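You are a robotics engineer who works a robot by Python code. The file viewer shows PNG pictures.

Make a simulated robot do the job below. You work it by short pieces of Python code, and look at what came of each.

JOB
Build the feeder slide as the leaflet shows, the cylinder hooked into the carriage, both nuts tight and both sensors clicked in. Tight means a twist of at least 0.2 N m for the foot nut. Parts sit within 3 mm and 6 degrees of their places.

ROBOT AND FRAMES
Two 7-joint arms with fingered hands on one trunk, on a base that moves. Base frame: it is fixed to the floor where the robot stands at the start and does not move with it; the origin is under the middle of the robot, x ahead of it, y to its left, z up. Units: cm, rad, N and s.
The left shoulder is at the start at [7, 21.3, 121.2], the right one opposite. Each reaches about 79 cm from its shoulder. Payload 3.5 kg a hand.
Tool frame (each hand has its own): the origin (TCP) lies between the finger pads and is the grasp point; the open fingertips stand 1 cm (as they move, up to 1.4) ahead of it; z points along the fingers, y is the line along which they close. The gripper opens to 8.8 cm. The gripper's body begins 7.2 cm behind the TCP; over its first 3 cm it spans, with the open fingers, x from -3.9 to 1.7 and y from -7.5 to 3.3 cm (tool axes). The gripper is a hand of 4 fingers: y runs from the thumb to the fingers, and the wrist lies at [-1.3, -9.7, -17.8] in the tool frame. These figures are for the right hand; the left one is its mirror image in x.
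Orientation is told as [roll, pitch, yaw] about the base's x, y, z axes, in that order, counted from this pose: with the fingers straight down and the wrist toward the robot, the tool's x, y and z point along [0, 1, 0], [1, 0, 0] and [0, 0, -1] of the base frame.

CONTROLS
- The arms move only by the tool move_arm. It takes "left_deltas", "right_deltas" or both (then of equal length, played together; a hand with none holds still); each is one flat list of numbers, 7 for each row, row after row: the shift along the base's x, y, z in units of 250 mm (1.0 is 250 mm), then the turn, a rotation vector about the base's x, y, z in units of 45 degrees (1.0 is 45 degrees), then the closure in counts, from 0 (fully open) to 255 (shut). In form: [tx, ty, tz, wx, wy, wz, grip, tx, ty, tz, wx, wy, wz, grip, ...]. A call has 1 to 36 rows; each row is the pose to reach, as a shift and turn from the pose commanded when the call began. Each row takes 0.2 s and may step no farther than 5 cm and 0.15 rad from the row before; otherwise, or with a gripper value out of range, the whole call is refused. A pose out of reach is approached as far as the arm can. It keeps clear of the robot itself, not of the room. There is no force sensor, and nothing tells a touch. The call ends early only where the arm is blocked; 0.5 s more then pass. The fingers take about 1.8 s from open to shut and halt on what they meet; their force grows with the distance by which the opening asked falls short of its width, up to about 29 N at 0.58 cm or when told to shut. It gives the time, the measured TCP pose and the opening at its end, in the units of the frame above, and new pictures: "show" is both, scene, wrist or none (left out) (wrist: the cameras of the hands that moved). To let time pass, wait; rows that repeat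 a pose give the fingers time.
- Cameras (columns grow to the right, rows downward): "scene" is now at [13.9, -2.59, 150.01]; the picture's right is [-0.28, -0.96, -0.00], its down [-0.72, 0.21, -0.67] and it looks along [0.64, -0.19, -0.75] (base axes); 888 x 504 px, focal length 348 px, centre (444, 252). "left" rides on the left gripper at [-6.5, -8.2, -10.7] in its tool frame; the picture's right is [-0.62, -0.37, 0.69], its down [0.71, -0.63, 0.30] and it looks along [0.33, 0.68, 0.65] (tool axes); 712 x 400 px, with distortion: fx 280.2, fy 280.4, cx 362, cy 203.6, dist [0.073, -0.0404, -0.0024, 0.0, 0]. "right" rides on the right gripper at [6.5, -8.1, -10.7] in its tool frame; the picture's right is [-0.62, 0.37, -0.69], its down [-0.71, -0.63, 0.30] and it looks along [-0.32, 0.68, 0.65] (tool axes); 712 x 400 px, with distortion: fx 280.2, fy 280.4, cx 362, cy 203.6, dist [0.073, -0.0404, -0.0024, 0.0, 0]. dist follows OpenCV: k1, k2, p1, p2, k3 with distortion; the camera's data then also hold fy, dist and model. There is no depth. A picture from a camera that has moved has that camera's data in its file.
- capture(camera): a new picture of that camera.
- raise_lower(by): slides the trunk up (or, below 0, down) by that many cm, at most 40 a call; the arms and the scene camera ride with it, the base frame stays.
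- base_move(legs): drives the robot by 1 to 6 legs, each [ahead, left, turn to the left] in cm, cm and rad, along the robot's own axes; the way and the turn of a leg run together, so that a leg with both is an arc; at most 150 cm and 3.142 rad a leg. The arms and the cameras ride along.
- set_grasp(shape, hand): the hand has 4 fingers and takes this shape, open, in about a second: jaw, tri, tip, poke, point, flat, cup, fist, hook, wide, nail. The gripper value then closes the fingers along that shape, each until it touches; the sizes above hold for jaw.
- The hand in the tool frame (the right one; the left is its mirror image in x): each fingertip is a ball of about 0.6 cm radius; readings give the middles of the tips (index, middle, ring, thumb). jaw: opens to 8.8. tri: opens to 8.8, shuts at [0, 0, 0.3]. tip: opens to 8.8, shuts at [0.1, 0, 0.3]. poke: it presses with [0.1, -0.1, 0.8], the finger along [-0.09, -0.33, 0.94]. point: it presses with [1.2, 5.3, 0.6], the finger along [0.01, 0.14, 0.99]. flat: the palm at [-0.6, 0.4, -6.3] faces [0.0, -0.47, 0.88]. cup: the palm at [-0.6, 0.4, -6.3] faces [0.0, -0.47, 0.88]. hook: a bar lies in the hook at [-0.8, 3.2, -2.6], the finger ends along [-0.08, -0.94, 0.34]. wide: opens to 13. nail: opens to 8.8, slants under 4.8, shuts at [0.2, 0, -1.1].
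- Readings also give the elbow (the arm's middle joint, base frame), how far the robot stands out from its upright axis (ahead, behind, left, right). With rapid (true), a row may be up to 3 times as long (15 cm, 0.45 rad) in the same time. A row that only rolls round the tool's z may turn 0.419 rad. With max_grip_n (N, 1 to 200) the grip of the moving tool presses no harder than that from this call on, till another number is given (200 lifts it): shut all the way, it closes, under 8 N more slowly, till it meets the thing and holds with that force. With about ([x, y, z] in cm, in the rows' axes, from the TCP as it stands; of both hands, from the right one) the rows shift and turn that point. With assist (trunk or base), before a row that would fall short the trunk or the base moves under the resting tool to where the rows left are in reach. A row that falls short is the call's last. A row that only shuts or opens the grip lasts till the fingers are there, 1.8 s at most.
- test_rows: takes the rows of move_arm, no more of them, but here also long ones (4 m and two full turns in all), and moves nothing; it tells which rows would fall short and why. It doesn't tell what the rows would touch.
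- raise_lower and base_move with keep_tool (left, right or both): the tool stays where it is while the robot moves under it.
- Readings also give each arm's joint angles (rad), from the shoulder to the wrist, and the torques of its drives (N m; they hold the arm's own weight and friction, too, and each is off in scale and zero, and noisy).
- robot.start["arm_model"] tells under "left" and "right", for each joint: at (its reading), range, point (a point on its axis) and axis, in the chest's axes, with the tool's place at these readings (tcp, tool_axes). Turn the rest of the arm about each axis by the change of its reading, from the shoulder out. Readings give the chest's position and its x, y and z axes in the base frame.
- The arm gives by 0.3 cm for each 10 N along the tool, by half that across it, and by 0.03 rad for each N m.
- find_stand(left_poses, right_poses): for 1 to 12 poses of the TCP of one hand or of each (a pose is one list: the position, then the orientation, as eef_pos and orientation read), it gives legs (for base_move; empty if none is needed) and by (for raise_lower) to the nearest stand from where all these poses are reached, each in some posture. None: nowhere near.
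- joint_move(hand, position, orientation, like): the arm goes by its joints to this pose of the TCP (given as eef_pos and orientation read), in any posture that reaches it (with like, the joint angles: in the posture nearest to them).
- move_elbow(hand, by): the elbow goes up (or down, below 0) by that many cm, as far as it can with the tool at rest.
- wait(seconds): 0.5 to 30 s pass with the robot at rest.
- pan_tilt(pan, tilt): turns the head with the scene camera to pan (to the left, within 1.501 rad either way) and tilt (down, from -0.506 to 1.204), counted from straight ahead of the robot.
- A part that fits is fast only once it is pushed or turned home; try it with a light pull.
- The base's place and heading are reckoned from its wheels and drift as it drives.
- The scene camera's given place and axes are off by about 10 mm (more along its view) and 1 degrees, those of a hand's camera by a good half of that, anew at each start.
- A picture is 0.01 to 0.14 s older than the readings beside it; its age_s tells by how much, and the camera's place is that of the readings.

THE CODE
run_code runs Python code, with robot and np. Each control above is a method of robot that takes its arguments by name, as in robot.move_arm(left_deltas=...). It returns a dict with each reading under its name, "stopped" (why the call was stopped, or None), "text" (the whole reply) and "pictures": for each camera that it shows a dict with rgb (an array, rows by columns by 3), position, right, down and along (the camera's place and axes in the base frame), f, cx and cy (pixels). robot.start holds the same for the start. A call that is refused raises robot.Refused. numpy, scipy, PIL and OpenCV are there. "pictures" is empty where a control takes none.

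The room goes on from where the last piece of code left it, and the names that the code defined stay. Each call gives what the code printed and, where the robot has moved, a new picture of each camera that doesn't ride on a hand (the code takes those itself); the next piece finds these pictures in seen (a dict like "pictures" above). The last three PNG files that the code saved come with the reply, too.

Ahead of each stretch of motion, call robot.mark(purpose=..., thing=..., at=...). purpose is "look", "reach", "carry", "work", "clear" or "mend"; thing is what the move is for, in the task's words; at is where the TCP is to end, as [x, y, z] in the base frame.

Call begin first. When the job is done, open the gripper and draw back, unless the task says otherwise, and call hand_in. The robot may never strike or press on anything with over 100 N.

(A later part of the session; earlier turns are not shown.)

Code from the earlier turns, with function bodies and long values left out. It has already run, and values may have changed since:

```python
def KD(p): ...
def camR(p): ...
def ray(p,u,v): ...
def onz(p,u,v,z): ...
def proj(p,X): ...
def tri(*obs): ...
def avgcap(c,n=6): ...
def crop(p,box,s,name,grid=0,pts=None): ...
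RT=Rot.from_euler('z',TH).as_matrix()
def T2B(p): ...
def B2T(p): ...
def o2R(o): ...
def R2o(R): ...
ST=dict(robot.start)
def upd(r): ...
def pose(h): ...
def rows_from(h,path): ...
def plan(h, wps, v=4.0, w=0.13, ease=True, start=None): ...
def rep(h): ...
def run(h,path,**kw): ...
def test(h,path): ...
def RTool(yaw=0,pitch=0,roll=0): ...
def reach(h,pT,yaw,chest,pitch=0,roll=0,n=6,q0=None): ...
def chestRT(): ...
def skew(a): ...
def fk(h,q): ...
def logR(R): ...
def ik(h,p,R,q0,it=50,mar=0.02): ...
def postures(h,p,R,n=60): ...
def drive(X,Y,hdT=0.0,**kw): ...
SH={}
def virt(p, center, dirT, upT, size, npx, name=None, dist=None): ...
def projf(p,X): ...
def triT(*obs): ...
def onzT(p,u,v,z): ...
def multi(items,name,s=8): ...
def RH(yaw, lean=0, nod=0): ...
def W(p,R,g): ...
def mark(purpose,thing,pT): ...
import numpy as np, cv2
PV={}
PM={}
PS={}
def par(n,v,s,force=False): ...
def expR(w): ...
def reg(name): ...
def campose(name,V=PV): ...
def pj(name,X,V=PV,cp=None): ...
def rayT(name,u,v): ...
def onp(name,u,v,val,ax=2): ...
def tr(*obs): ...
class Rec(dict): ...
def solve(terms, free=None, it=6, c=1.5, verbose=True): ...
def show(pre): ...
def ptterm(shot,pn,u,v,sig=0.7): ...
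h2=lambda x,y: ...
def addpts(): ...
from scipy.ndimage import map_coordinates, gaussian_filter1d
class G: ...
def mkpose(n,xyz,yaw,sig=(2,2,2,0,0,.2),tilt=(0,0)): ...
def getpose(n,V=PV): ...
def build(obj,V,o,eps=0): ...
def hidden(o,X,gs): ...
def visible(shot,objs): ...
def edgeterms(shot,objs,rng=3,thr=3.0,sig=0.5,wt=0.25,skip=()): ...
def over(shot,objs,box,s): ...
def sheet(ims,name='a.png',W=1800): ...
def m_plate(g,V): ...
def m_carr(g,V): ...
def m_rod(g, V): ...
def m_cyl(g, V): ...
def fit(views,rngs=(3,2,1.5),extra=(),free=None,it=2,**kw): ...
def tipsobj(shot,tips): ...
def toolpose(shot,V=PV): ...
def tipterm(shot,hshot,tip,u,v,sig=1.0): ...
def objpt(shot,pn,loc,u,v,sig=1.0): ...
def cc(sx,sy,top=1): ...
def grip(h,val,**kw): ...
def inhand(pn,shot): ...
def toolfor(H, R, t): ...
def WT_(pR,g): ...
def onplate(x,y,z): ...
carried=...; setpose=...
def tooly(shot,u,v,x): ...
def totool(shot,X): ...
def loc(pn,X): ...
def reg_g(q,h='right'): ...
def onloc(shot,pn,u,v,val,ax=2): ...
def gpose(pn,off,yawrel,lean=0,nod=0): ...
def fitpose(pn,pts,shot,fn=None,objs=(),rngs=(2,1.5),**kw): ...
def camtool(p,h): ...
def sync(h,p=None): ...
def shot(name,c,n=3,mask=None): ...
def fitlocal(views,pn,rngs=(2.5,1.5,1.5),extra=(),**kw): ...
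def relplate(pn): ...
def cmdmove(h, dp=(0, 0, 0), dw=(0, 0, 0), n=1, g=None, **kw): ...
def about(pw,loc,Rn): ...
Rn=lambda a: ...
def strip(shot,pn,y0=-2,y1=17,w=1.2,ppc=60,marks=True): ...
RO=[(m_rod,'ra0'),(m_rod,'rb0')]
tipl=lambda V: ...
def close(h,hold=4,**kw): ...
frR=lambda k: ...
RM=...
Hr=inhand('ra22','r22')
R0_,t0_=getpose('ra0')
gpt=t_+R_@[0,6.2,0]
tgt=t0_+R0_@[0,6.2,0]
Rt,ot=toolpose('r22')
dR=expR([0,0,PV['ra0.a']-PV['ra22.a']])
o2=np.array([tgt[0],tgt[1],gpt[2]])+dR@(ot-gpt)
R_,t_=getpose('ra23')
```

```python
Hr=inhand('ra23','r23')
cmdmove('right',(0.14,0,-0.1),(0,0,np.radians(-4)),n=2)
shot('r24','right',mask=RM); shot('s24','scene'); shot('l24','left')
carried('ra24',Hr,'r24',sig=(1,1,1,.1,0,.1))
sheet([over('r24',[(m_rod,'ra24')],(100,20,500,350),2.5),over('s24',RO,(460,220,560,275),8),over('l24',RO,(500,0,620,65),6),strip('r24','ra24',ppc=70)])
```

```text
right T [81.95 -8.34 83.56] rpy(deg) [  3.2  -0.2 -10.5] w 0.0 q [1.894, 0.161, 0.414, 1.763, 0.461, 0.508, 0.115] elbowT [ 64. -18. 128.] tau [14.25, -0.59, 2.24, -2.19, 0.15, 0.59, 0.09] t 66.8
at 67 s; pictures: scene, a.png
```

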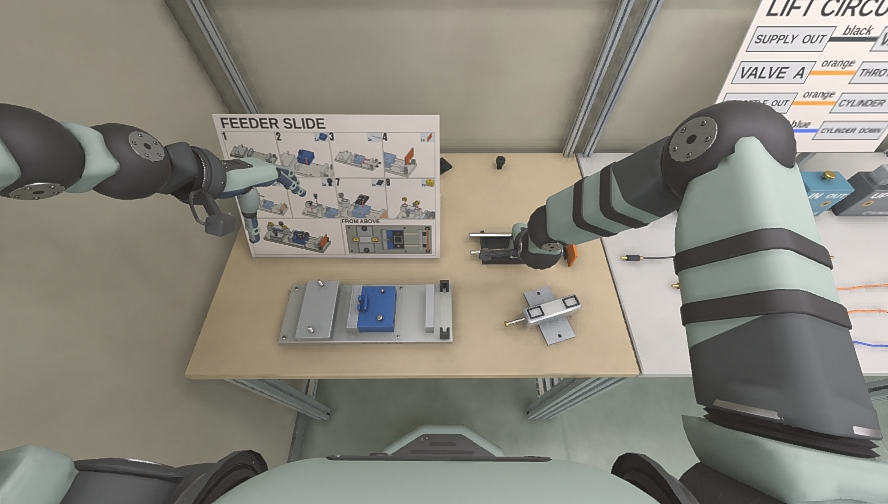

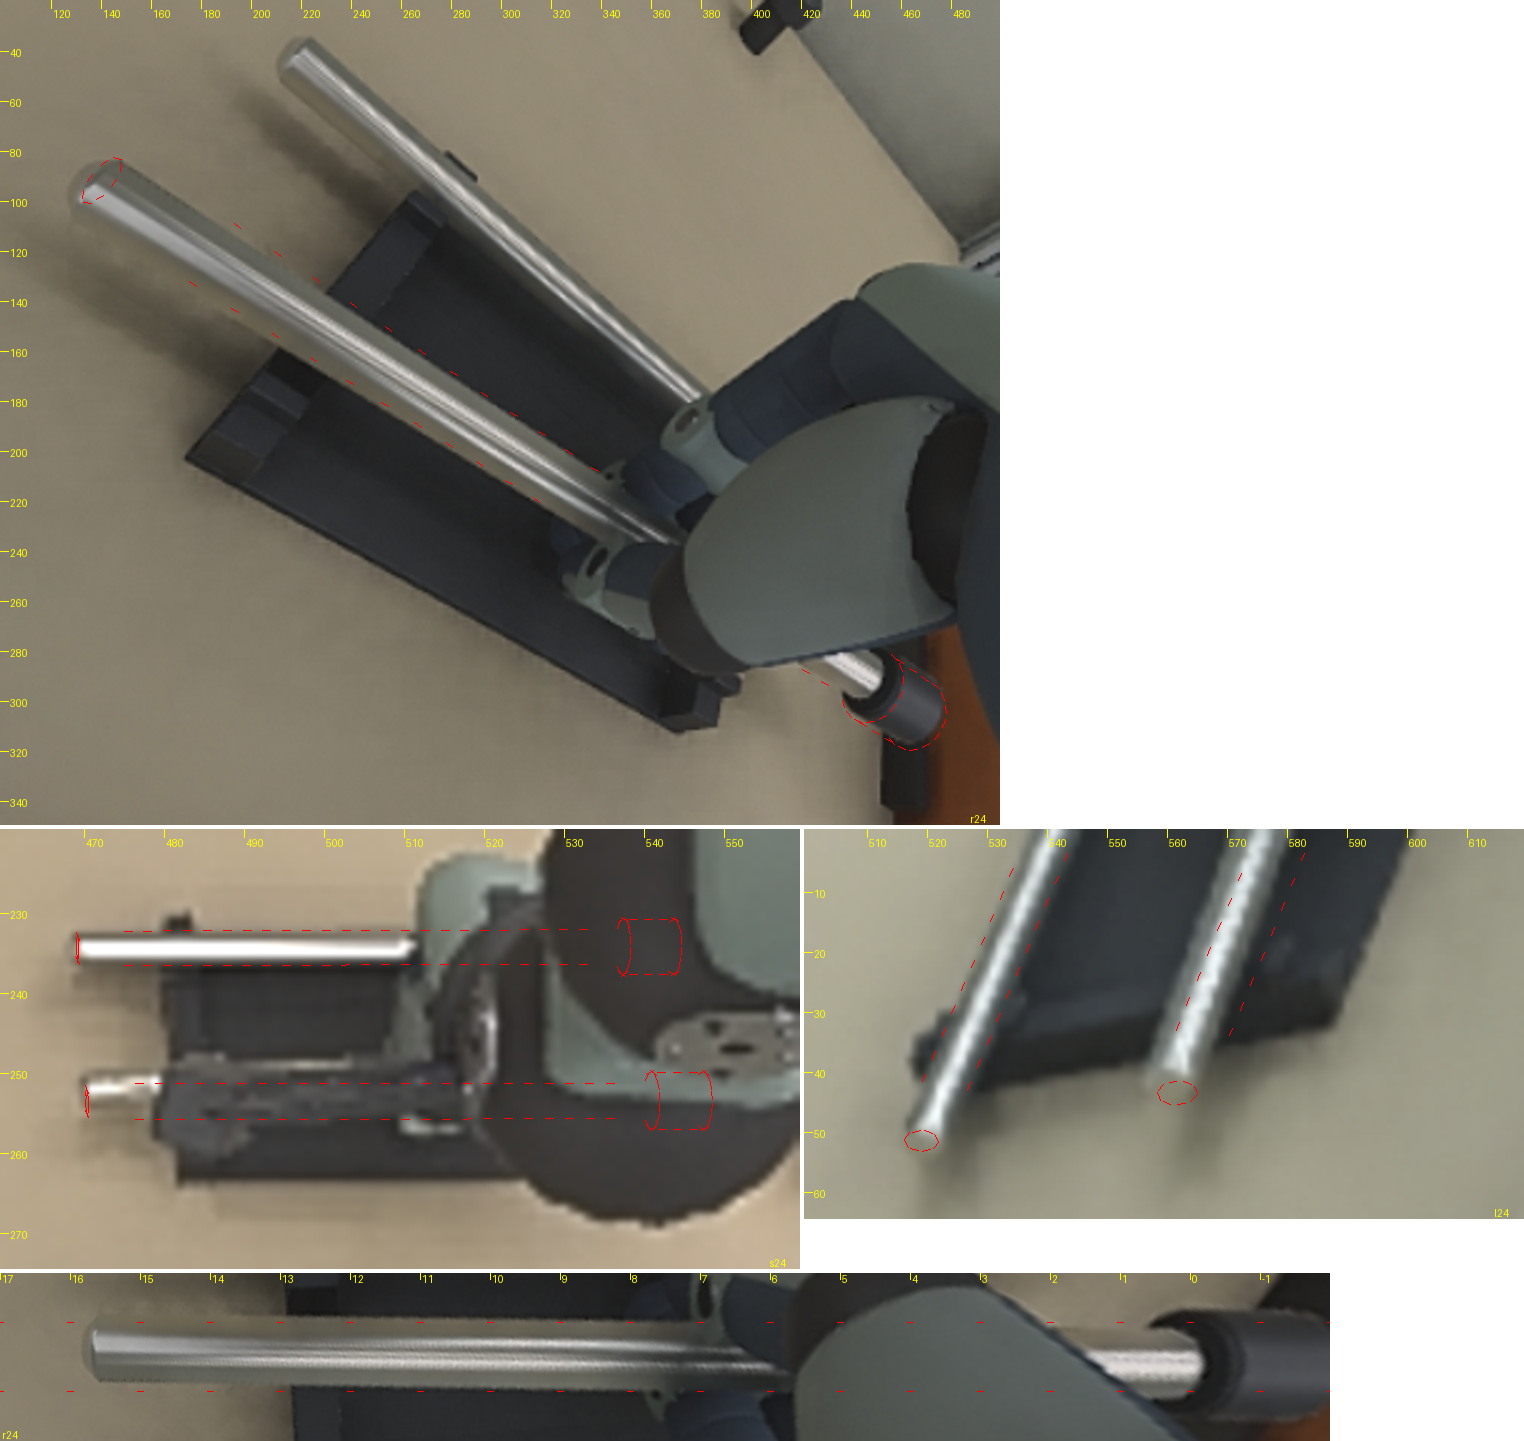

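```python
def fitrod(pn,rs,others=(),pts=(),rngs=(4,2.5,1.5,1.2)):
    X=[objpt(s,pn,l,u,v) for s,l,u,v in pts]
    fit({s:[(m_rod,pn)] for s in (rs,)+tuple(others)},rngs=rngs,extra=X,free=lambda k:k.startswith(pn+'.')); show(pn+'.')
    H=inhand(pn,rs); print('axis in tool',H[0][:,1].round(4),'shoulder',H[1].round(2),'tip',(H[1]+15.7*H[0][:,1]).round(2)); return H
Hr=fitrod('ra24','r24',pts=[('l24',tipl,561,41),('s24',tipl,470,252),('r24',tipl,137.5,93)])
sheet([strip(s,'ra24',ppc=70) for s in('r24','s24','l24')])
def rodtool(H,tip,lean_fix=True):
    # tool pose putting the rod along the plate's y with its tip at 'tip' (plate frame), least turn from now
    Rp,tp=getpose('plate'); Rt=RT.T@pose('right')[1]; a=Rt@H[0][:,1]; b=Rp[:,1]; ax=np.cross(a,b); Rn=expR(ax/max(np.linalg.norm(ax),1e-9)*np.arcsin(np.linalg.norm(ax)))@Rt
    return tp+Rp@np.array(tip)-Rn@(H[1]+15.7*H[0][:,1]),Rn
hx,hz,fy=PV['P.hx'],PV['P.hz'],PV['P.ry0']
e=rodtool(Hr,[hx,fy-1.4,hz]); print(e[0],np.degrees(R2o(e[1])))
p,R=pose('right'); pT=B2T(p)
path=plan('right',[(T2B(pT+[0,0,3.5]),R,255),WT_((np.array([76.5,-6.5,89]),e[1]),255),WT_((e[0]+[0,-.8,3.5],e[1]),255),WT_(e,255)],v=2.5)
r=robot.test_rows(right_deltas=rows_from('right',path)); print(r['text'])
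```

```text
n 54 median|r| 0.33 rms 1.01
n 54 median|r| 0.38 rms 0.9
n 53 median|r| 0.33 rms 0.72
n 52 median|r| 0.34 rms 0.68
ra24.x=81.90(0.03) ra24.y=-14.57(0.04) ra24.z=85.57(0.03) ra24.rx=-0.0505(0.0070) ra24.ry=0.0005(0.0000) ra24.a=0.0279(0.0049)
axis in tool [ 0.9723 -0.2096  0.1034] shoulder [-6.01  1.1  -2.34] tip [ 9.25 -2.19 -0.72]
[71.10701368 -1.99158089 83.5371258 ] [  5.98900318   0.37070613 -11.46803662]
every row is in reach
right fingertips at the last pose, as now bent (base frame): [[66.7, -25.6, 83.3], [65.8, -26.7, 83.3], [65.0, -27.7, 83.4], [65.9, -25.8, 83.4]]
at 67 s; pictures: scene, a.png
```

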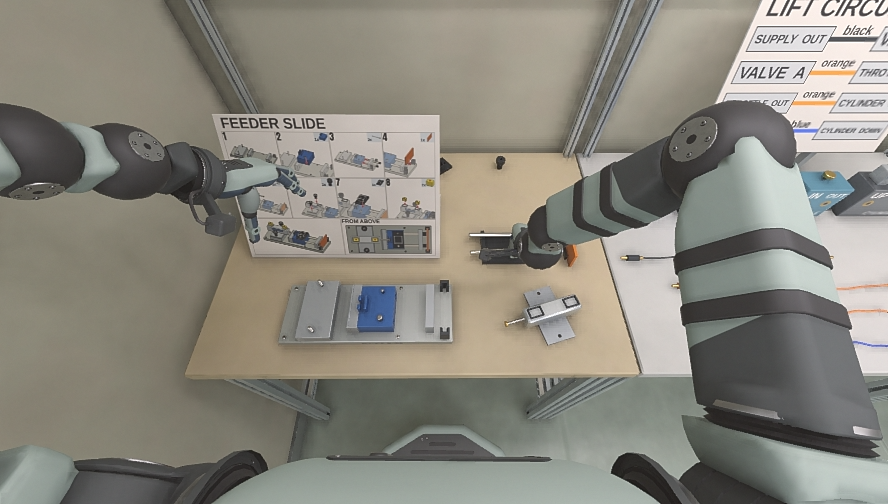

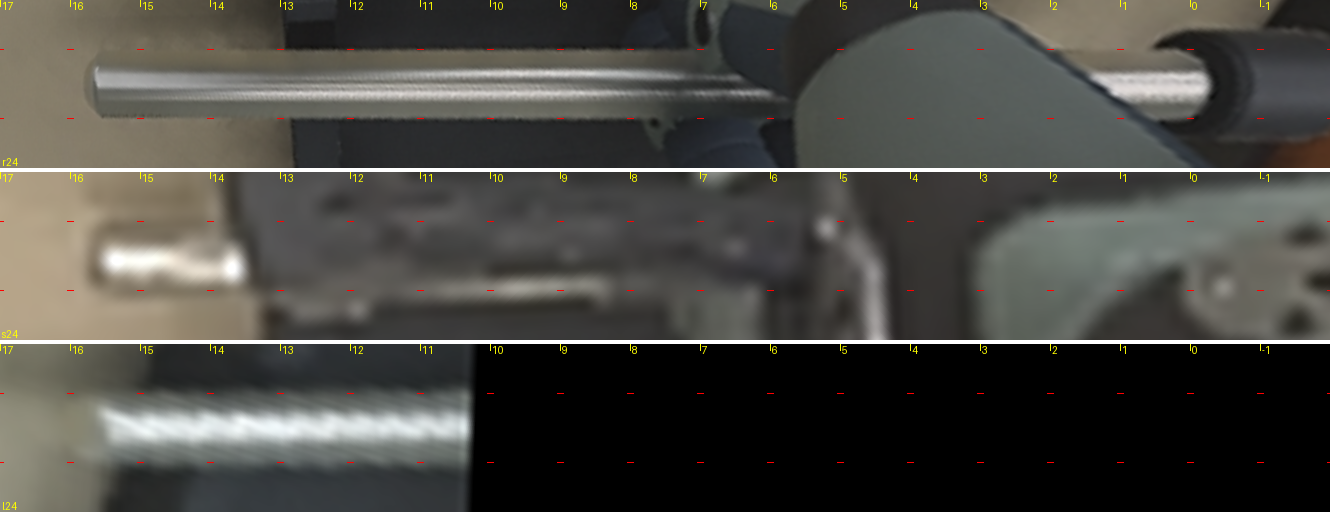

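```python
mark('carry','first rod',e[0])
run('right',path); print(ST['right_fingertips'])
shot('r25','right',mask=RM); shot('s25','scene'); shot('l25','left')
carried('ra25',Hr,'r25',sig=(1,1,1,.1,0,.1)); O25=[(m_plate,'plate'),(m_carr,'car'),(m_rod,'ra25')]
sheet([over('r25',O25,(0,0,500,350),2.2),over('l25',O25,(600,0,712,130),5),over('s25',O25,(410,270,530,345),7),strip('r25','ra25',ppc=70)])
```

```text
right T [71.16 -2.12 83.66] rpy(deg) [  5.7   0.3 -10.9] w 0.0 q [1.887, -0.047, 0.543, 2.093, 0.796, 0.738, 0.658] elbowT [ 64. -11. 128.] tau [12.78, 1.13, 2.2, 0.04, 0.37, 0.6, 0.02] t 69.3
[[0.3, 0.21, 0.26], [-0.92, 0.09, 0.29], [-2.26, -0.17, -0.27], [-0.23, -0.08, 0.01]]
at 69 s; pictures: scene, a.png
```

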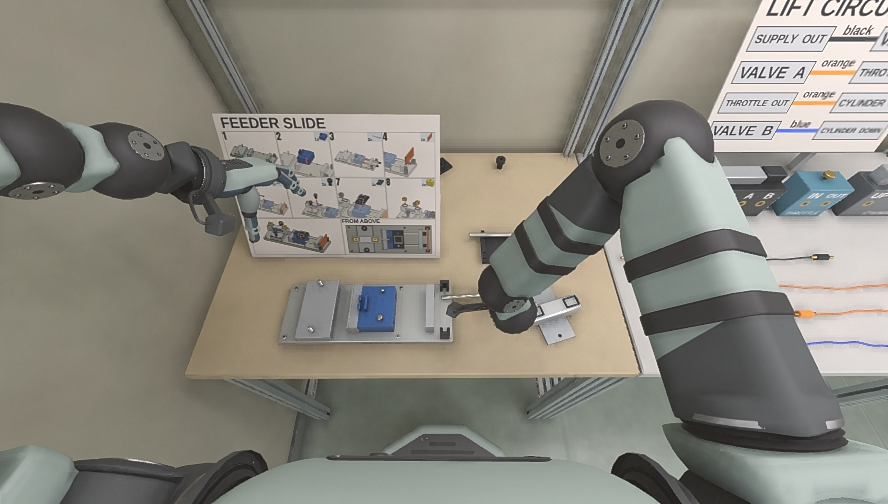

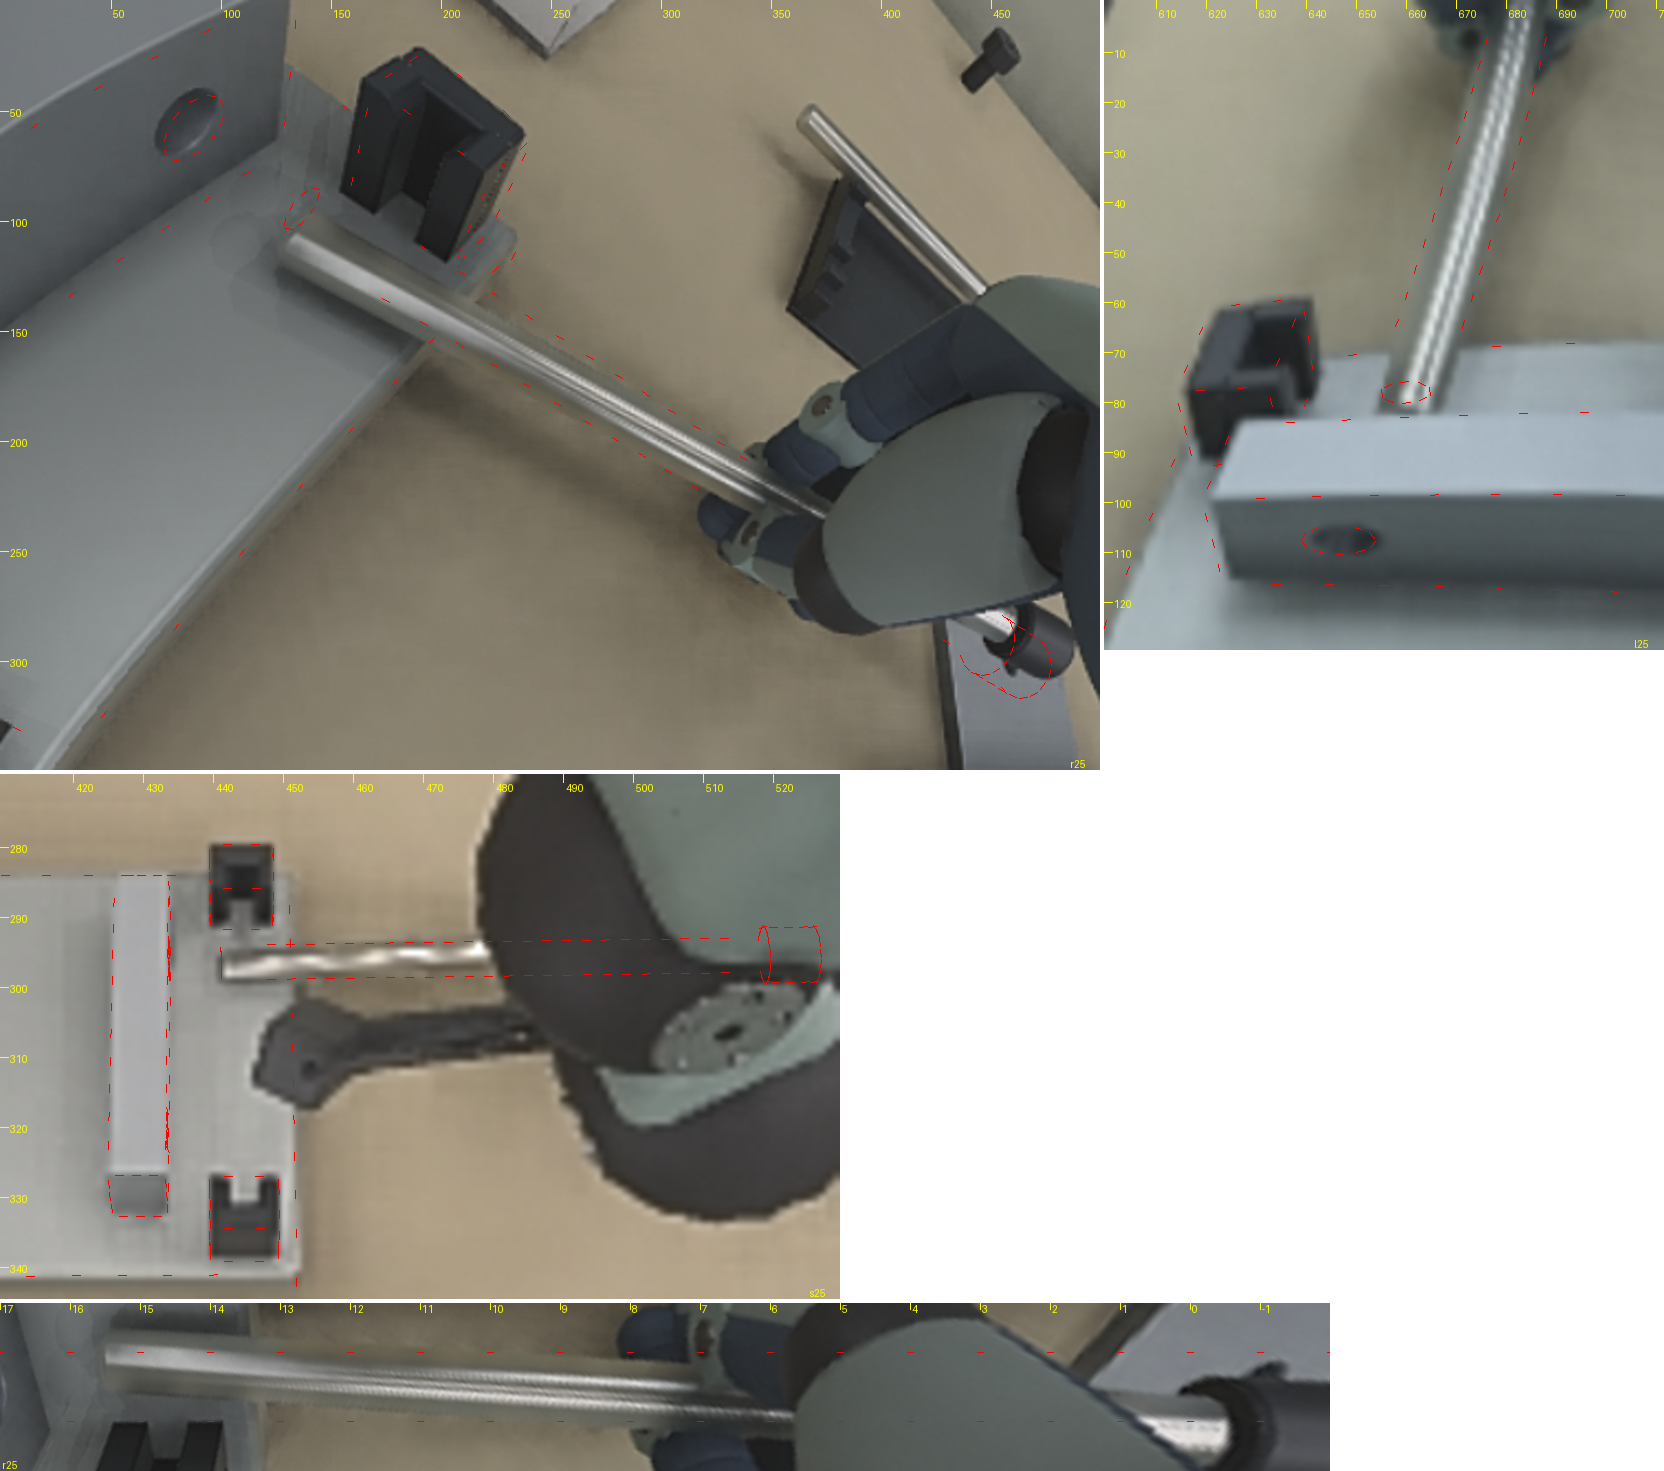

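```python
RM=[[(314,225),(340,198),(375,170),(445,122),(470,120),(712,185),(712,400),(590,400),(480,270),(400,290),(365,292),(325,262)]]
SH['r25']['mask']=RM
SH['s25']['mask']=[[(444,300),(476,298),(476,270),(620,90),(888,0),(888,504),(600,504),(480,330),(444,320)]]
SH['l25']['mask']=[[(660,0),(712,0),(712,20),(660,20)]]+SH['l1']['mask']
PL=[(m_plate,'plate'),(m_carr,'car')]
def fitcams(shots,objs=PL,rngs=(3,2,1.2)):
    return fit({s:objs for s in shots},rngs=rngs,free=lambda k:k.split('.')[0] in shots)
fitcams(['r25','l25','s25']); show('r25')
fitpose('ra25',[('r25',tipl,135,113),('s25',tipl,441,297.2),('r25',[0,0,0],459,284),('r25',[0,-1.44,0],475,296)],['r25'],m_rod,rngs=(2.5,1.5))
Hr=fitrod('ra25','r25',('l25','s25'),pts=[('r25',tipl,135,113),('s25',tipl,441,297.2)],rngs=(2,1.5,1.2))
def rodrel(pn):
    R,t=getpose(pn); a=loc('plate',t); b=loc('plate',t+R@[0,15.7,0]); print('shoulder',a,'tip',b); return a,b
rodrel('ra25')
sheet([strip(s,'ra25',ppc=70) for s in('r25','s25','l25')])
```

```text
n 651 median|r| 0.59 rms 1.58
n 644 median|r| 0.54 rms 1.04
n 619 median|r| 0.47 rms 0.76
r25.t0=0.01(0.03) r25.r0=0.0001(0.0015) r25.t1=-0.01(0.02) r25.r1=0.0001(0.0015) r25.t2=-0.00(0.03) r25.r2=-0.0004(0.0014)
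n 39 median|r| 0.66 rms 1.21
n 35 median|r| 0.49 rms 0.82
ra25.x=71.29(0.04) ra25.y=-8.38(0.08) ra25.z=85.90(0.05) ra25.rx=-0.0824(0.0161) ra25.ry=-0.0016(0.0000) ra25.a=0.0540(0.0107)
[array([ 0.2, -0.6]), array([0.8, 1.3]), array([-1.3,  0.2]), array([ 0.8, -2.1])]
n 63 median|r| 0.76 rms 1.53
n 57 median|r| 0.62 rms 1.02
n 54 median|r| 0.51 rms 0.91
ra25.x=71.33(0.03) ra25.y=-8.46(0.04) ra25.z=85.85(0.03) ra25.rx=-0.0659(0.0079) ra25.ry=-0.0016(0.0000) ra25.a=0.0668(0.0043)
axis in tool [ 0.9529 -0.2558  0.1629] shoulder [-6.02  1.51 -2.87] tip [ 8.94 -2.5  -0.31]
shoulder [  2.97 -29.97   2.32] tip [  2.09 -14.32   1.29]
at 69 s; pictures: a.png
```

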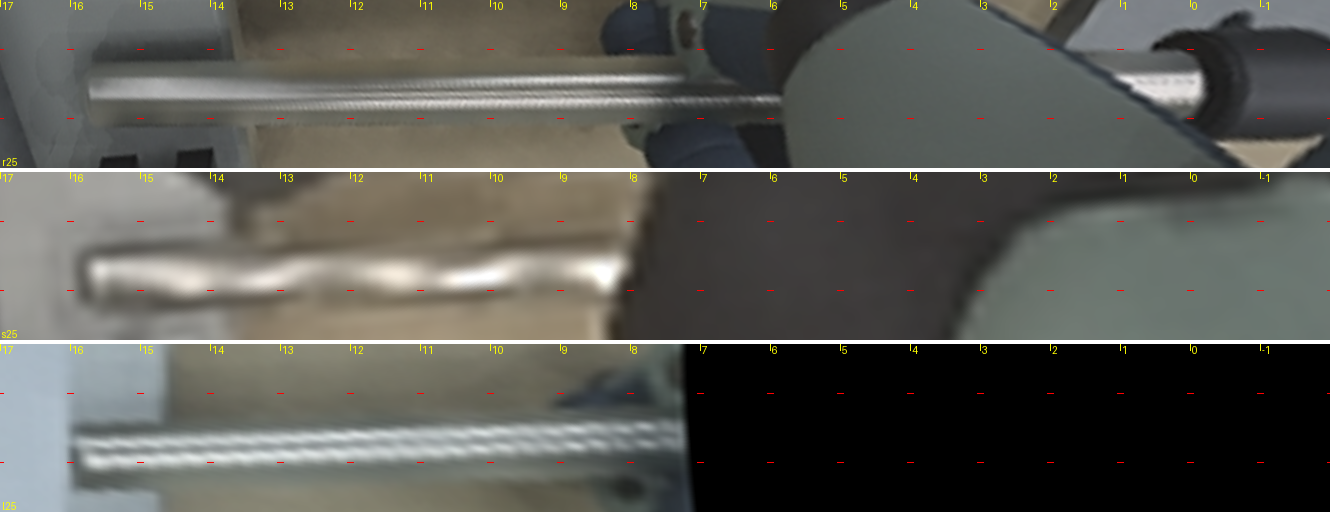

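```python
def rodline(shot,pn,y0,y1,w=1.3,rad=None):
    r=PV['R.r'] if rad is None else rad; ppc=50
    R,t=getpose(pn); o,_=campose(shot); d=R[:,1]; wv=o-t; wv=wv-d*(wv@d); wv/=np.linalg.norm(wv); u=np.cross(d,wv)
    ys=np.arange(y0,y1,.05); xs=np.arange(-w,w,1/ppc)
    X=t+ys[None,:,None]*d+xs[:,None,None]*u
    uv=pj(shot,X.reshape(-1,3)).reshape(len(xs),len(ys),2).astype(np.float32)
    im=cv2.remap(SH[shot]['rgb'].astype(np.float32),uv[...,0],uv[...,1],cv2.INTER_CUBIC,borderMode=cv2.BORDER_REPLICATE)
    pxc=np.linalg.norm(uv[-1]-uv[0],axis=1).mean()/(2*w)
    im=gaussian_filter1d(im,5,axis=1); g=np.linalg.norm(gaussian_filter1d(im,max(1,.45*ppc/pxc),axis=0,order=1),axis=2)*ppc/pxc
    lum=im.mean(2); g=g*np.clip((190-lum)/50,0.15,1)
    from scipy.ndimage import maximum_filter1d
    g=g/(maximum_filter1d(g,int(1.6*ppc/pxc)*2+1,axis=0)+1.5); g=g**2
    k=np.arange(0,len(ys),4); f=(ys[k]-y0)/(y1-y0); cs=np.arange(-(w-r-.05),w-r-.05,.01)
    A,B=np.meshgrid(cs,cs,indexing='ij'); C=A[...,None]*(1-f)+B[...,None]*f; S=[]
    for sgn in(-1,1): S.append(map_coordinates(g,[(C+sgn*r+w)*ppc,np.broadcast_to(k,C.shape)],order=1).mean(2))
    Sc=np.sqrt(S[0]*S[1])*np.exp(-.5*(A**2+B**2)/1.2**2); i,j=np.unravel_index(Sc.argmax(),Sc.shape); a,b=cs[i],cs[j]
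    P2=pj(shot,np.array([t+y0*d+a*u,t+y1*d+b*u])); T=(P2[1]-P2[0]); T/=np.linalg.norm(T); N=np.array([-T[1],T[0]])
    def fterm(V):
        R,t=getpose(pn,V); return ((pj(shot,np.array([t+y0*R[:,1],t+y1*R[:,1]]),V)-P2)@N)/0.3
    fterm.tag=(shot,'line'); return fterm,(round(a,2),round(b,2),round(float(Sc.max()),2))
def rodfit(pn,rs,spans,ax=(),it=3,heads=True):
    # spans: {shot:(y0,y1)} ; ax: (shot,y_on_rod,u,v) points on the axis
    for _ in range(it):
        T=[objpt(s,pn,[0,y,0],u,v,1.0) for s,y,u,v in ax]; info={}
        for s,sp in spans.items(): f,info[s]=rodline(s,pn,*sp); T.append(f)
        if heads: T+=edgeterms(rs,[(m_rod,pn)],2.5,skip=('rod',),thr=6)
        solve(T,free=lambda k:k.startswith(pn+'.'),it=3,verbose=False)
    print(info,[f(PV).round(1) for f in T if len(f(PV))==2]); show(pn+'.')
    H=inhand(pn,rs); print('axis in tool',H[0][:,1].round(4),'shoulder',H[1].round(2),'tip',(H[1]+15.7*H[0][:,1]).round(2)); rodrel(pn); return H
Hr=rodfit('ra25','r25',dict(r25=(8.5,15.2),l25=(8.5,15.2),s25=(8.8,15.2)),ax=[('s25',15.7,441,297.2)])
sheet([strip(s,'ra25',ppc=70) for s in('r25','s25','l25')])
```

```text
{'r25': (np.float64(-0.27), np.float64(-0.26), 0.53), 'l25': (np.float64(-0.19), np.float64(0.0), 0.65), 's25': (np.float64(-0.59), np.float64(-0.6), 0.4)} [array([0.1, 1.9]), array([ 9.1, -0.1]), array([ 7. , -0.3]), array([8.2, 7.1])]
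ra25.x=71.25(0.07) ra25.y=-8.31(0.14) ra25.z=85.94(0.09) ra25.rx=-0.1029(0.0072) ra25.ry=-0.0016(0.0000) ra25.a=0.0505(0.0047)
axis in tool [ 0.9502 -0.2392  0.1996] shoulder [-5.88  1.41 -2.94] tip [ 9.04 -2.35  0.2 ]
shoulder [  2.89 -29.81   2.4 ] tip [  2.27 -14.21   0.79]
at 69 s; pictures: a.png
```

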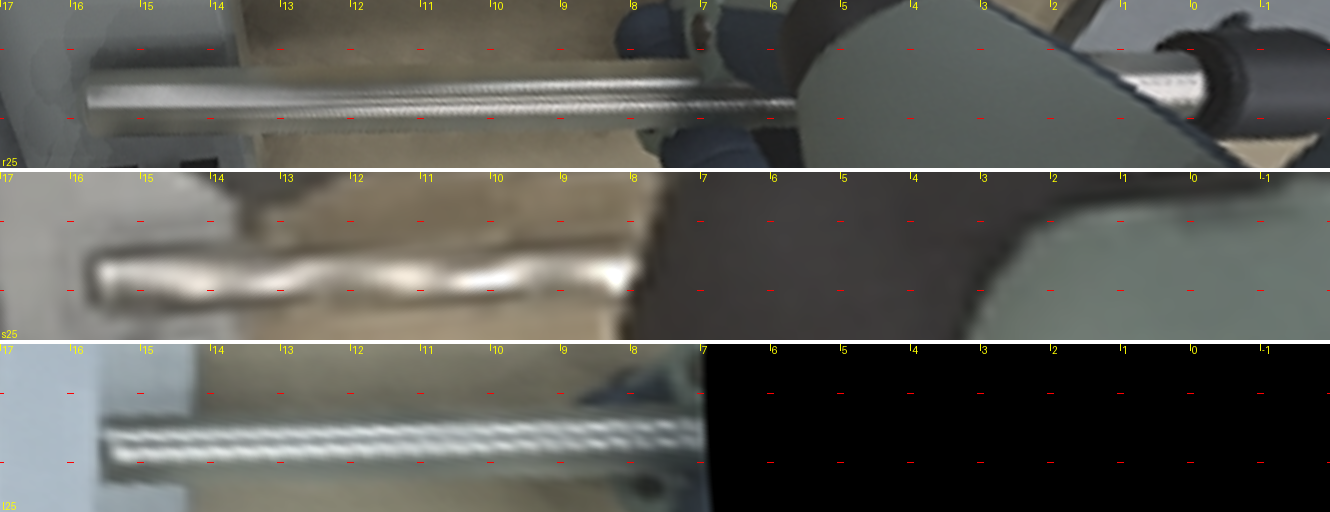

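```python
def rodline(shot,pn,y0,y1,w=1.5,rad=None):
    r=PV['R.r'] if rad is None else rad; ppc=50
    R,t=getpose(pn); o,_=campose(shot); d=R[:,1]; wv=o-t; wv=wv-d*(wv@d); wv/=np.linalg.norm(wv); u=np.cross(d,wv)
    ys=np.arange(y0,y1,.05); xs=np.arange(-w,w,1/ppc)
    X=t+ys[None,:,None]*d+xs[:,None,None]*u
    uv=pj(shot,X.reshape(-1,3)).reshape(len(xs),len(ys),2).astype(np.float32)
    im=cv2.remap(SH[shot]['rgb'].astype(np.float32),uv[...,0],uv[...,1],cv2.INTER_CUBIC,borderMode=cv2.BORDER_REPLICATE)
    pxc=np.linalg.norm(uv[-1]-uv[0],axis=1).mean()/(2*w)
    im=gaussian_filter1d(im,5,axis=1); lum=im.mean(2)
    ridge=gaussian_filter1d(lum,.15*ppc,axis=0)-gaussian_filter1d(lum,.45*ppc,axis=0)
    g=np.linalg.norm(gaussian_filter1d(im,max(1,.45*ppc/pxc),axis=0,order=1),axis=2)*ppc/pxc; g=g/(g+8)
    k=np.arange(0,len(ys),4); f=(ys[k]-y0)/(y1-y0)
    def scan(ca,cb,fn):
        A,B=np.meshgrid(ca,cb,indexing='ij'); C=A[...,None]*(1-f)+B[...,None]*f
        smp=lambda M,off: map_coordinates(M,[(C+off+w)*ppc,np.broadcast_to(k,C.shape)],order=1).mean(2)
        Sc=fn(smp); i,j=np.unravel_index(Sc.argmax(),Sc.shape); return ca[i],cb[j],Sc.max()
    cs=np.arange(-.8,.8,.02); a0,b0,_=scan(cs,cs,lambda s:s(ridge,0))
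    if pxc<7: a,b,sc=a0,b0,0
    else:
        cs=np.arange(-.2,.2,.005); a,b,sc=scan(a0+cs,b0+cs,lambda s:np.sqrt(s(g,-r)*s(g,r)))
    P2=pj(shot,np.array([t+y0*d+a*u,t+y1*d+b*u])); T=(P2[1]-P2[0]); T/=np.linalg.norm(T); N=np.array([-T[1],T[0]]); sg=0.3 if pxc>=7 else 0.6
    def fterm(V):
        R,t=getpose(pn,V); return ((pj(shot,np.array([t+y0*R[:,1],t+y1*R[:,1]]),V)-P2)@N)/sg
    fterm.tag=(shot,'line'); return fterm,np.round([a0,b0,a,b,sc],2).tolist()
def rodfit(pn,rs,spans,ax=(),it=3,heads=True):
    for _ in range(it):
        T=[objpt(s,pn,[0,y,0],u,v,1.0) for s,y,u,v in ax]; info={}
        for s,sp in spans.items(): f,info[s]=rodline(s,pn,*sp); T.append(f)
        solve(T,free=lambda k:k.startswith(pn+'.'),it=2,verbose=False,c=50) if not heads else None
        if heads: T+=edgeterms(rs,[(m_rod,pn)],3,skip=('rod',),thr=6); solve(T,free=lambda k:k.startswith(pn+'.'),it=3,verbose=False,c=6)
    print(info,[f(PV).round(1) for f in T if len(f(PV))==2]); show(pn+'.')
    H=inhand(pn,rs); print('axis in tool',H[0][:,1].round(4),'shoulder',H[1].round(2),'tip',(H[1]+15.7*H[0][:,1]).round(2)); rodrel(pn); return H
Hr=rodfit('ra25','r25',dict(r25=(8.5,15.2),l25=(8.5,15.2),s25=(8.8,15.2)),ax=[('s25',15.7,441,297.2)])
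sheet([strip(s,'ra25',ppc=70) for s in('r25','s25','l25')])
```

```text
{'r25': [0.14, -0.06, -0.01, -0.0, 0.45], 'l25': [-0.08, 0.0, -0.01, 0.01, 0.51], 's25': [0.08, 0.04, 0.08, 0.04, 0.0]} [array([0.1, 0.4]), array([ 0.6, -0.1]), array([ 0.4, -0.3]), array([-0.7, -0.4])]
ra25.x=71.27(0.05) ra25.y=-8.33(0.10) ra25.z=85.93(0.07) ra25.rx=-0.1005(0.0062) ra25.ry=-0.0016(0.0000) ra25.a=0.0324(0.0039)
axis in tool [ 0.9549 -0.2218  0.1976] shoulder [-5.89  1.44 -2.93] tip [ 9.1  -2.05  0.17]
shoulder [  2.91 -29.84   2.4 ] tip [  2.58 -14.22   0.82]
at 69 s; pictures: a.png
```

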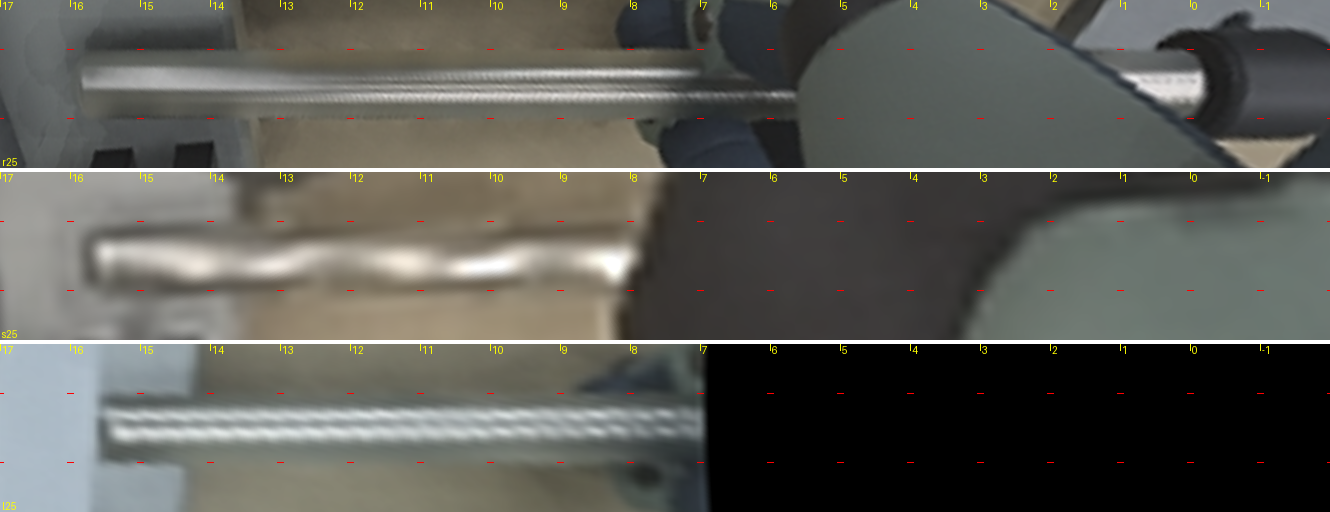

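```python
def relmove(h,shotn,tgt,n=2,**kw):
    Rt,ot=toolpose(shotn); return cmdmove(h,tgt[0]-ot,logR(tgt[1]@Rt.T),n=n,**kw)
def rodtool(H,tip,shotn,direction=None):
    Rp,tp=getpose('plate'); Rt=toolpose(shotn)[0]; a=Rt@H[0][:,1]; b=Rp[:,1] if direction is None else Rp@direction/np.linalg.norm(direction); ax=np.cross(a,b); Rn=expR(ax/max(np.linalg.norm(ax),1e-9)*np.arcsin(np.linalg.norm(ax)))@Rt
    return tp+Rp@np.array(tip)-Rn@(H[1]+15.7*H[0][:,1]),Rn
e=rodtool(Hr,[hx,fy-1.2,hz],'r25')
relmove('right','r25',e)
def rodlook(k,H,spans=None,cams='rls',ax=(),sm=None):
    names=[]
    for c,cam,m in (('r','right',RM),('l','left',SH['l25']['mask']),('s','scene',sm or SH['s25']['mask'])):
        if c in cams: shot(f'{c}{k}',cam,mask=m); names.append(f'{c}{k}')
    fit({s:PL for s in names},rngs=(3,2,1.2),free=lambda q:q.split('.')[0] in names)
    carried(f'ra{k}',H,f'r{k}',sig=(.5,.12,.5,.1,0,.1))
    spans=spans or dict(r=(8.5,15.2),l=(8.5,15.0),s=(8.8,15.0))
    H=rodfit(f'ra{k}',f'r{k}',{f'{c}{k}':spans[c] for c in cams if c in spans},ax=ax)
    sheet([over(f'r{k}',PL+[(m_rod,f'ra{k}')],(0,0,500,350),2.2),over(f'l{k}',PL,(600,0,712,130),5)]+[strip(s,f'ra{k}',ppc=70) for s in names]); return H
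Hr=rodlook(26,Hr); print(ST['right_fingertips'])
```

```text
right T [70.81 -1.59 83.55] rpy(deg) [ 11.6   1.6 -12.4] w 0.0 q [1.881, 0.028, 0.525, 2.114, 0.67, 0.796, 0.6] elbowT [ 64. -14. 128.] tau [12.89, 0.58, 2.17, -0.22, 0.2, 0.59, 0.02] t 70.2
n 651 median|r| 0.59 rms 1.47
n 646 median|r| 0.51 rms 1.04
n 630 median|r| 0.49 rms 0.79
{'r26': [0.14, -0.02, 0.01, -0.0, 0.55], 'l26': [-0.04, -0.04, -0.01, 0.01, 0.54], 's26': [-0.02, 0.18, -0.02, 0.18, 0.0]} [array([-0.6,  0.4]), array([ 0.3, -0.3]), array([ 0.2, -1.5])]
ra26.x=71.07(0.04) ra26.y=-8.20(0.08) ra26.z=85.25(0.07) ra26.rx=-0.0182(0.0059) ra26.ry=-0.0003(0.0000) ra26.a=0.0151(0.0037)
axis in tool [ 0.9485 -0.229   0.2187] shoulder [-5.88  1.6  -3.01] tip [ 9.01 -2.    0.42]
shoulder [  2.71 -29.7    1.71] tip [  2.65 -14.01   1.43]
[[0.78, 0.06, 0.32], [-1.0, 0.04, 0.18], [-2.27, -0.1, -0.13], [0.02, -0.01, 0.06]]
at 70 s; pictures: scene, a.png
```

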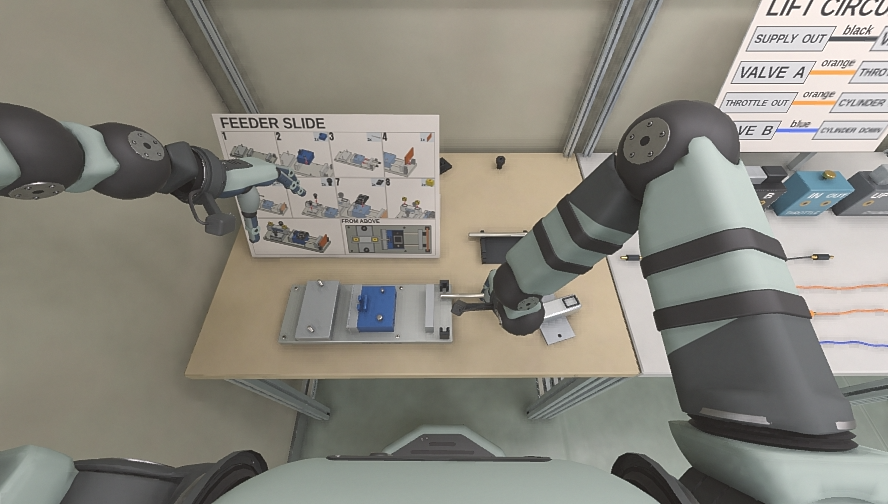

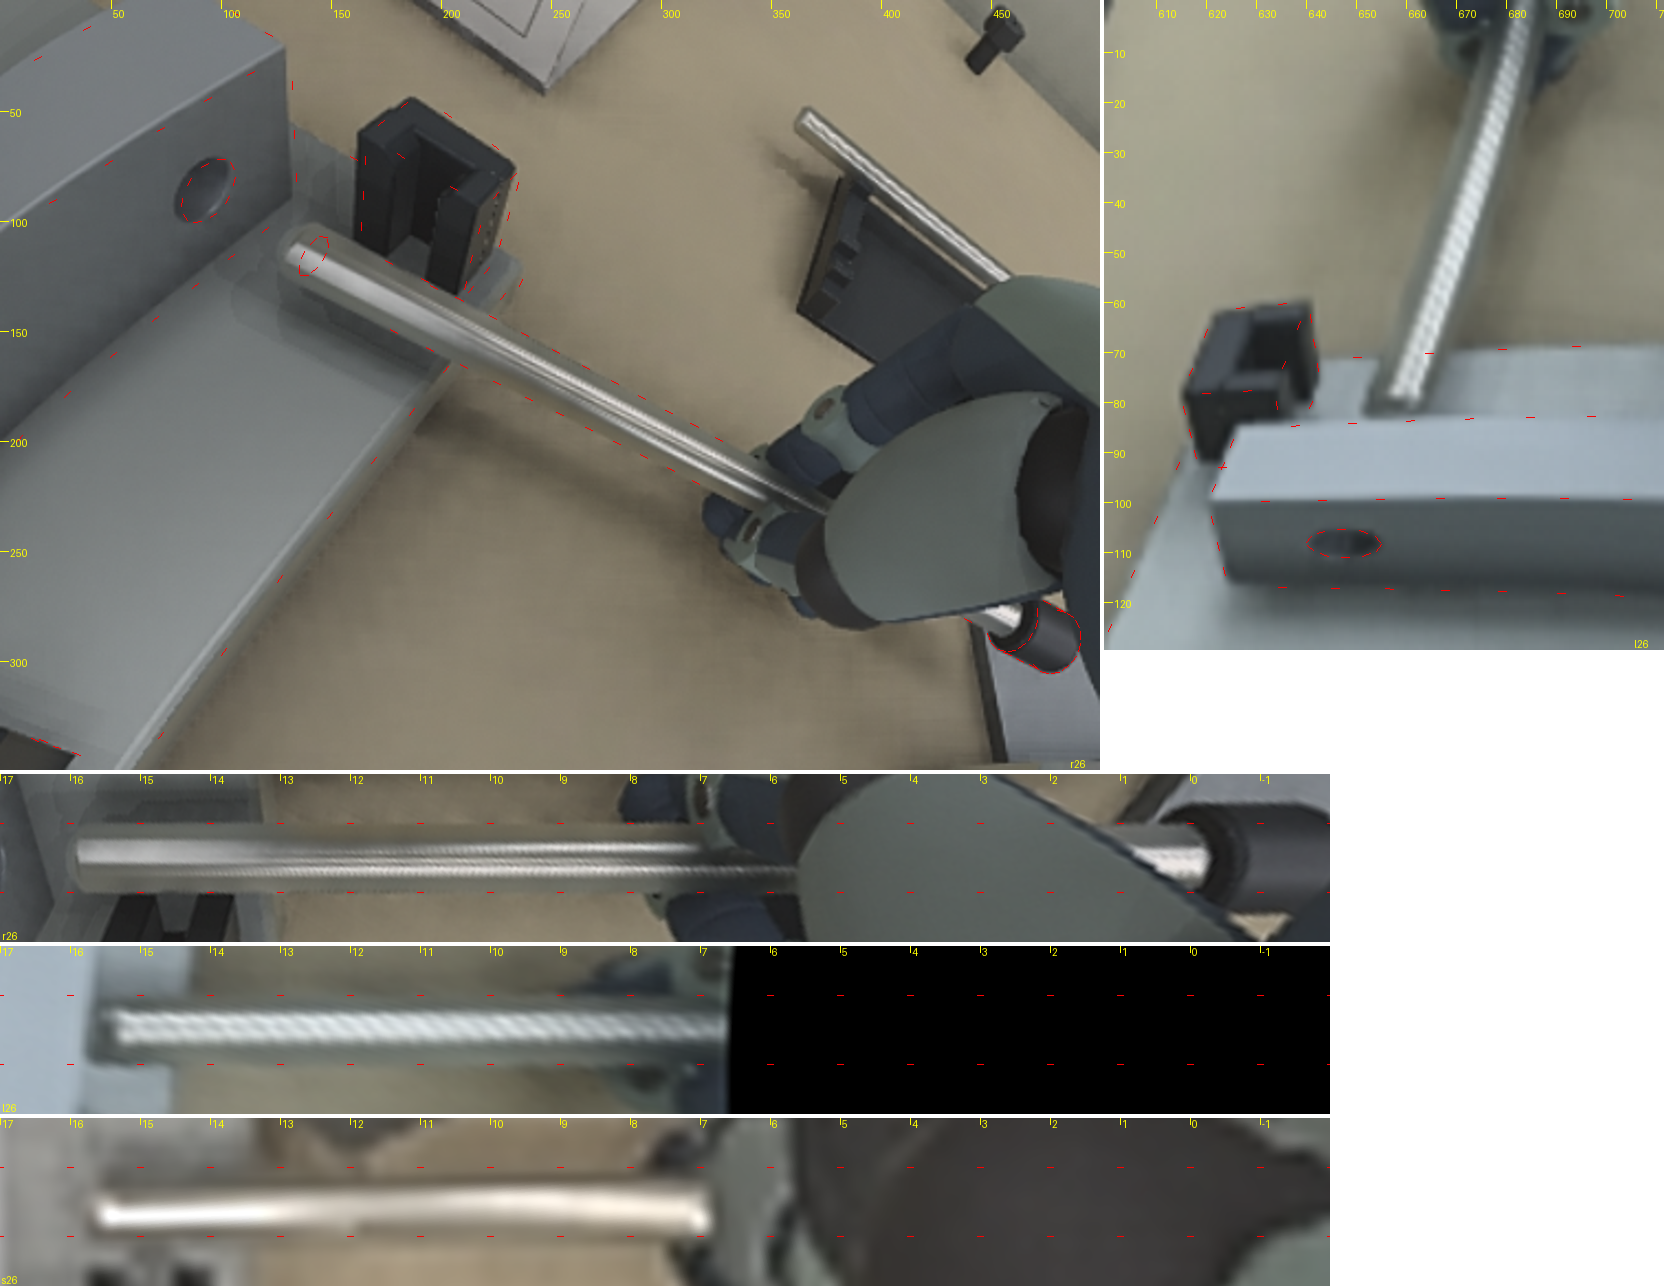

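```python
def loosen(s,t=0.15,r=0.004):
    reg(s)
    for i in range(3): PS[f'{s}.t{i}']=t; PS[f'{s}.r{i}']=r
loosen('r26')
Xh=[objpt('r26','plate',[hx,fy,hz],91.5,85.5,0.5)]
solve(Xh,free=lambda k:k.startswith('r26.'),c=100)
fit({'r26':PL},rngs=(2.5,2,1.5),extra=Xh,free=lambda k:k.startswith('r26.')); show('r26')
Hr=rodfit('ra26','r26',dict(r26=(8.5,15.2),l26=(8.5,15.)))
sheet([over('r26',PL+[(m_rod,'ra26')],(0,0,250,190),7)])
```

```text
n 2 median|r| 0.04 rms 0.05
n 68 median|r| 1.1 rms 1.83
n 67 median|r| 0.89 rms 1.53
n 61 median|r| 0.76 rms 1.3
r26.t0=0.00(0.02) r26.r0=-0.0017(0.0033) r26.t1=-0.13(0.01) r26.r1=-0.0005(0.0035) r26.t2=-0.01(0.03) r26.r2=-0.0035(0.0019)
{'r26': [0.14, -0.04, -0.0, -0.01, 0.56], 'l26': [-0.04, -0.04, 0.02, -0.01, 0.55]} [array([-0.1,  0.1]), array([-0.5,  0. ])]
ra26.x=71.04(0.04) ra26.y=-8.28(0.08) ra26.z=85.27(0.07) ra26.rx=-0.0180(0.0059) ra26.ry=-0.0003(0.0000) ra26.a=0.0131(0.0037)
axis in tool [ 0.9486 -0.2304  0.2172] shoulder [-5.88  1.6  -3.01] tip [ 9.02 -2.02  0.4 ]
shoulder [  2.68 -29.79   1.74] tip [  2.64 -14.09   1.46]
at 70 s; pictures: a.png
```

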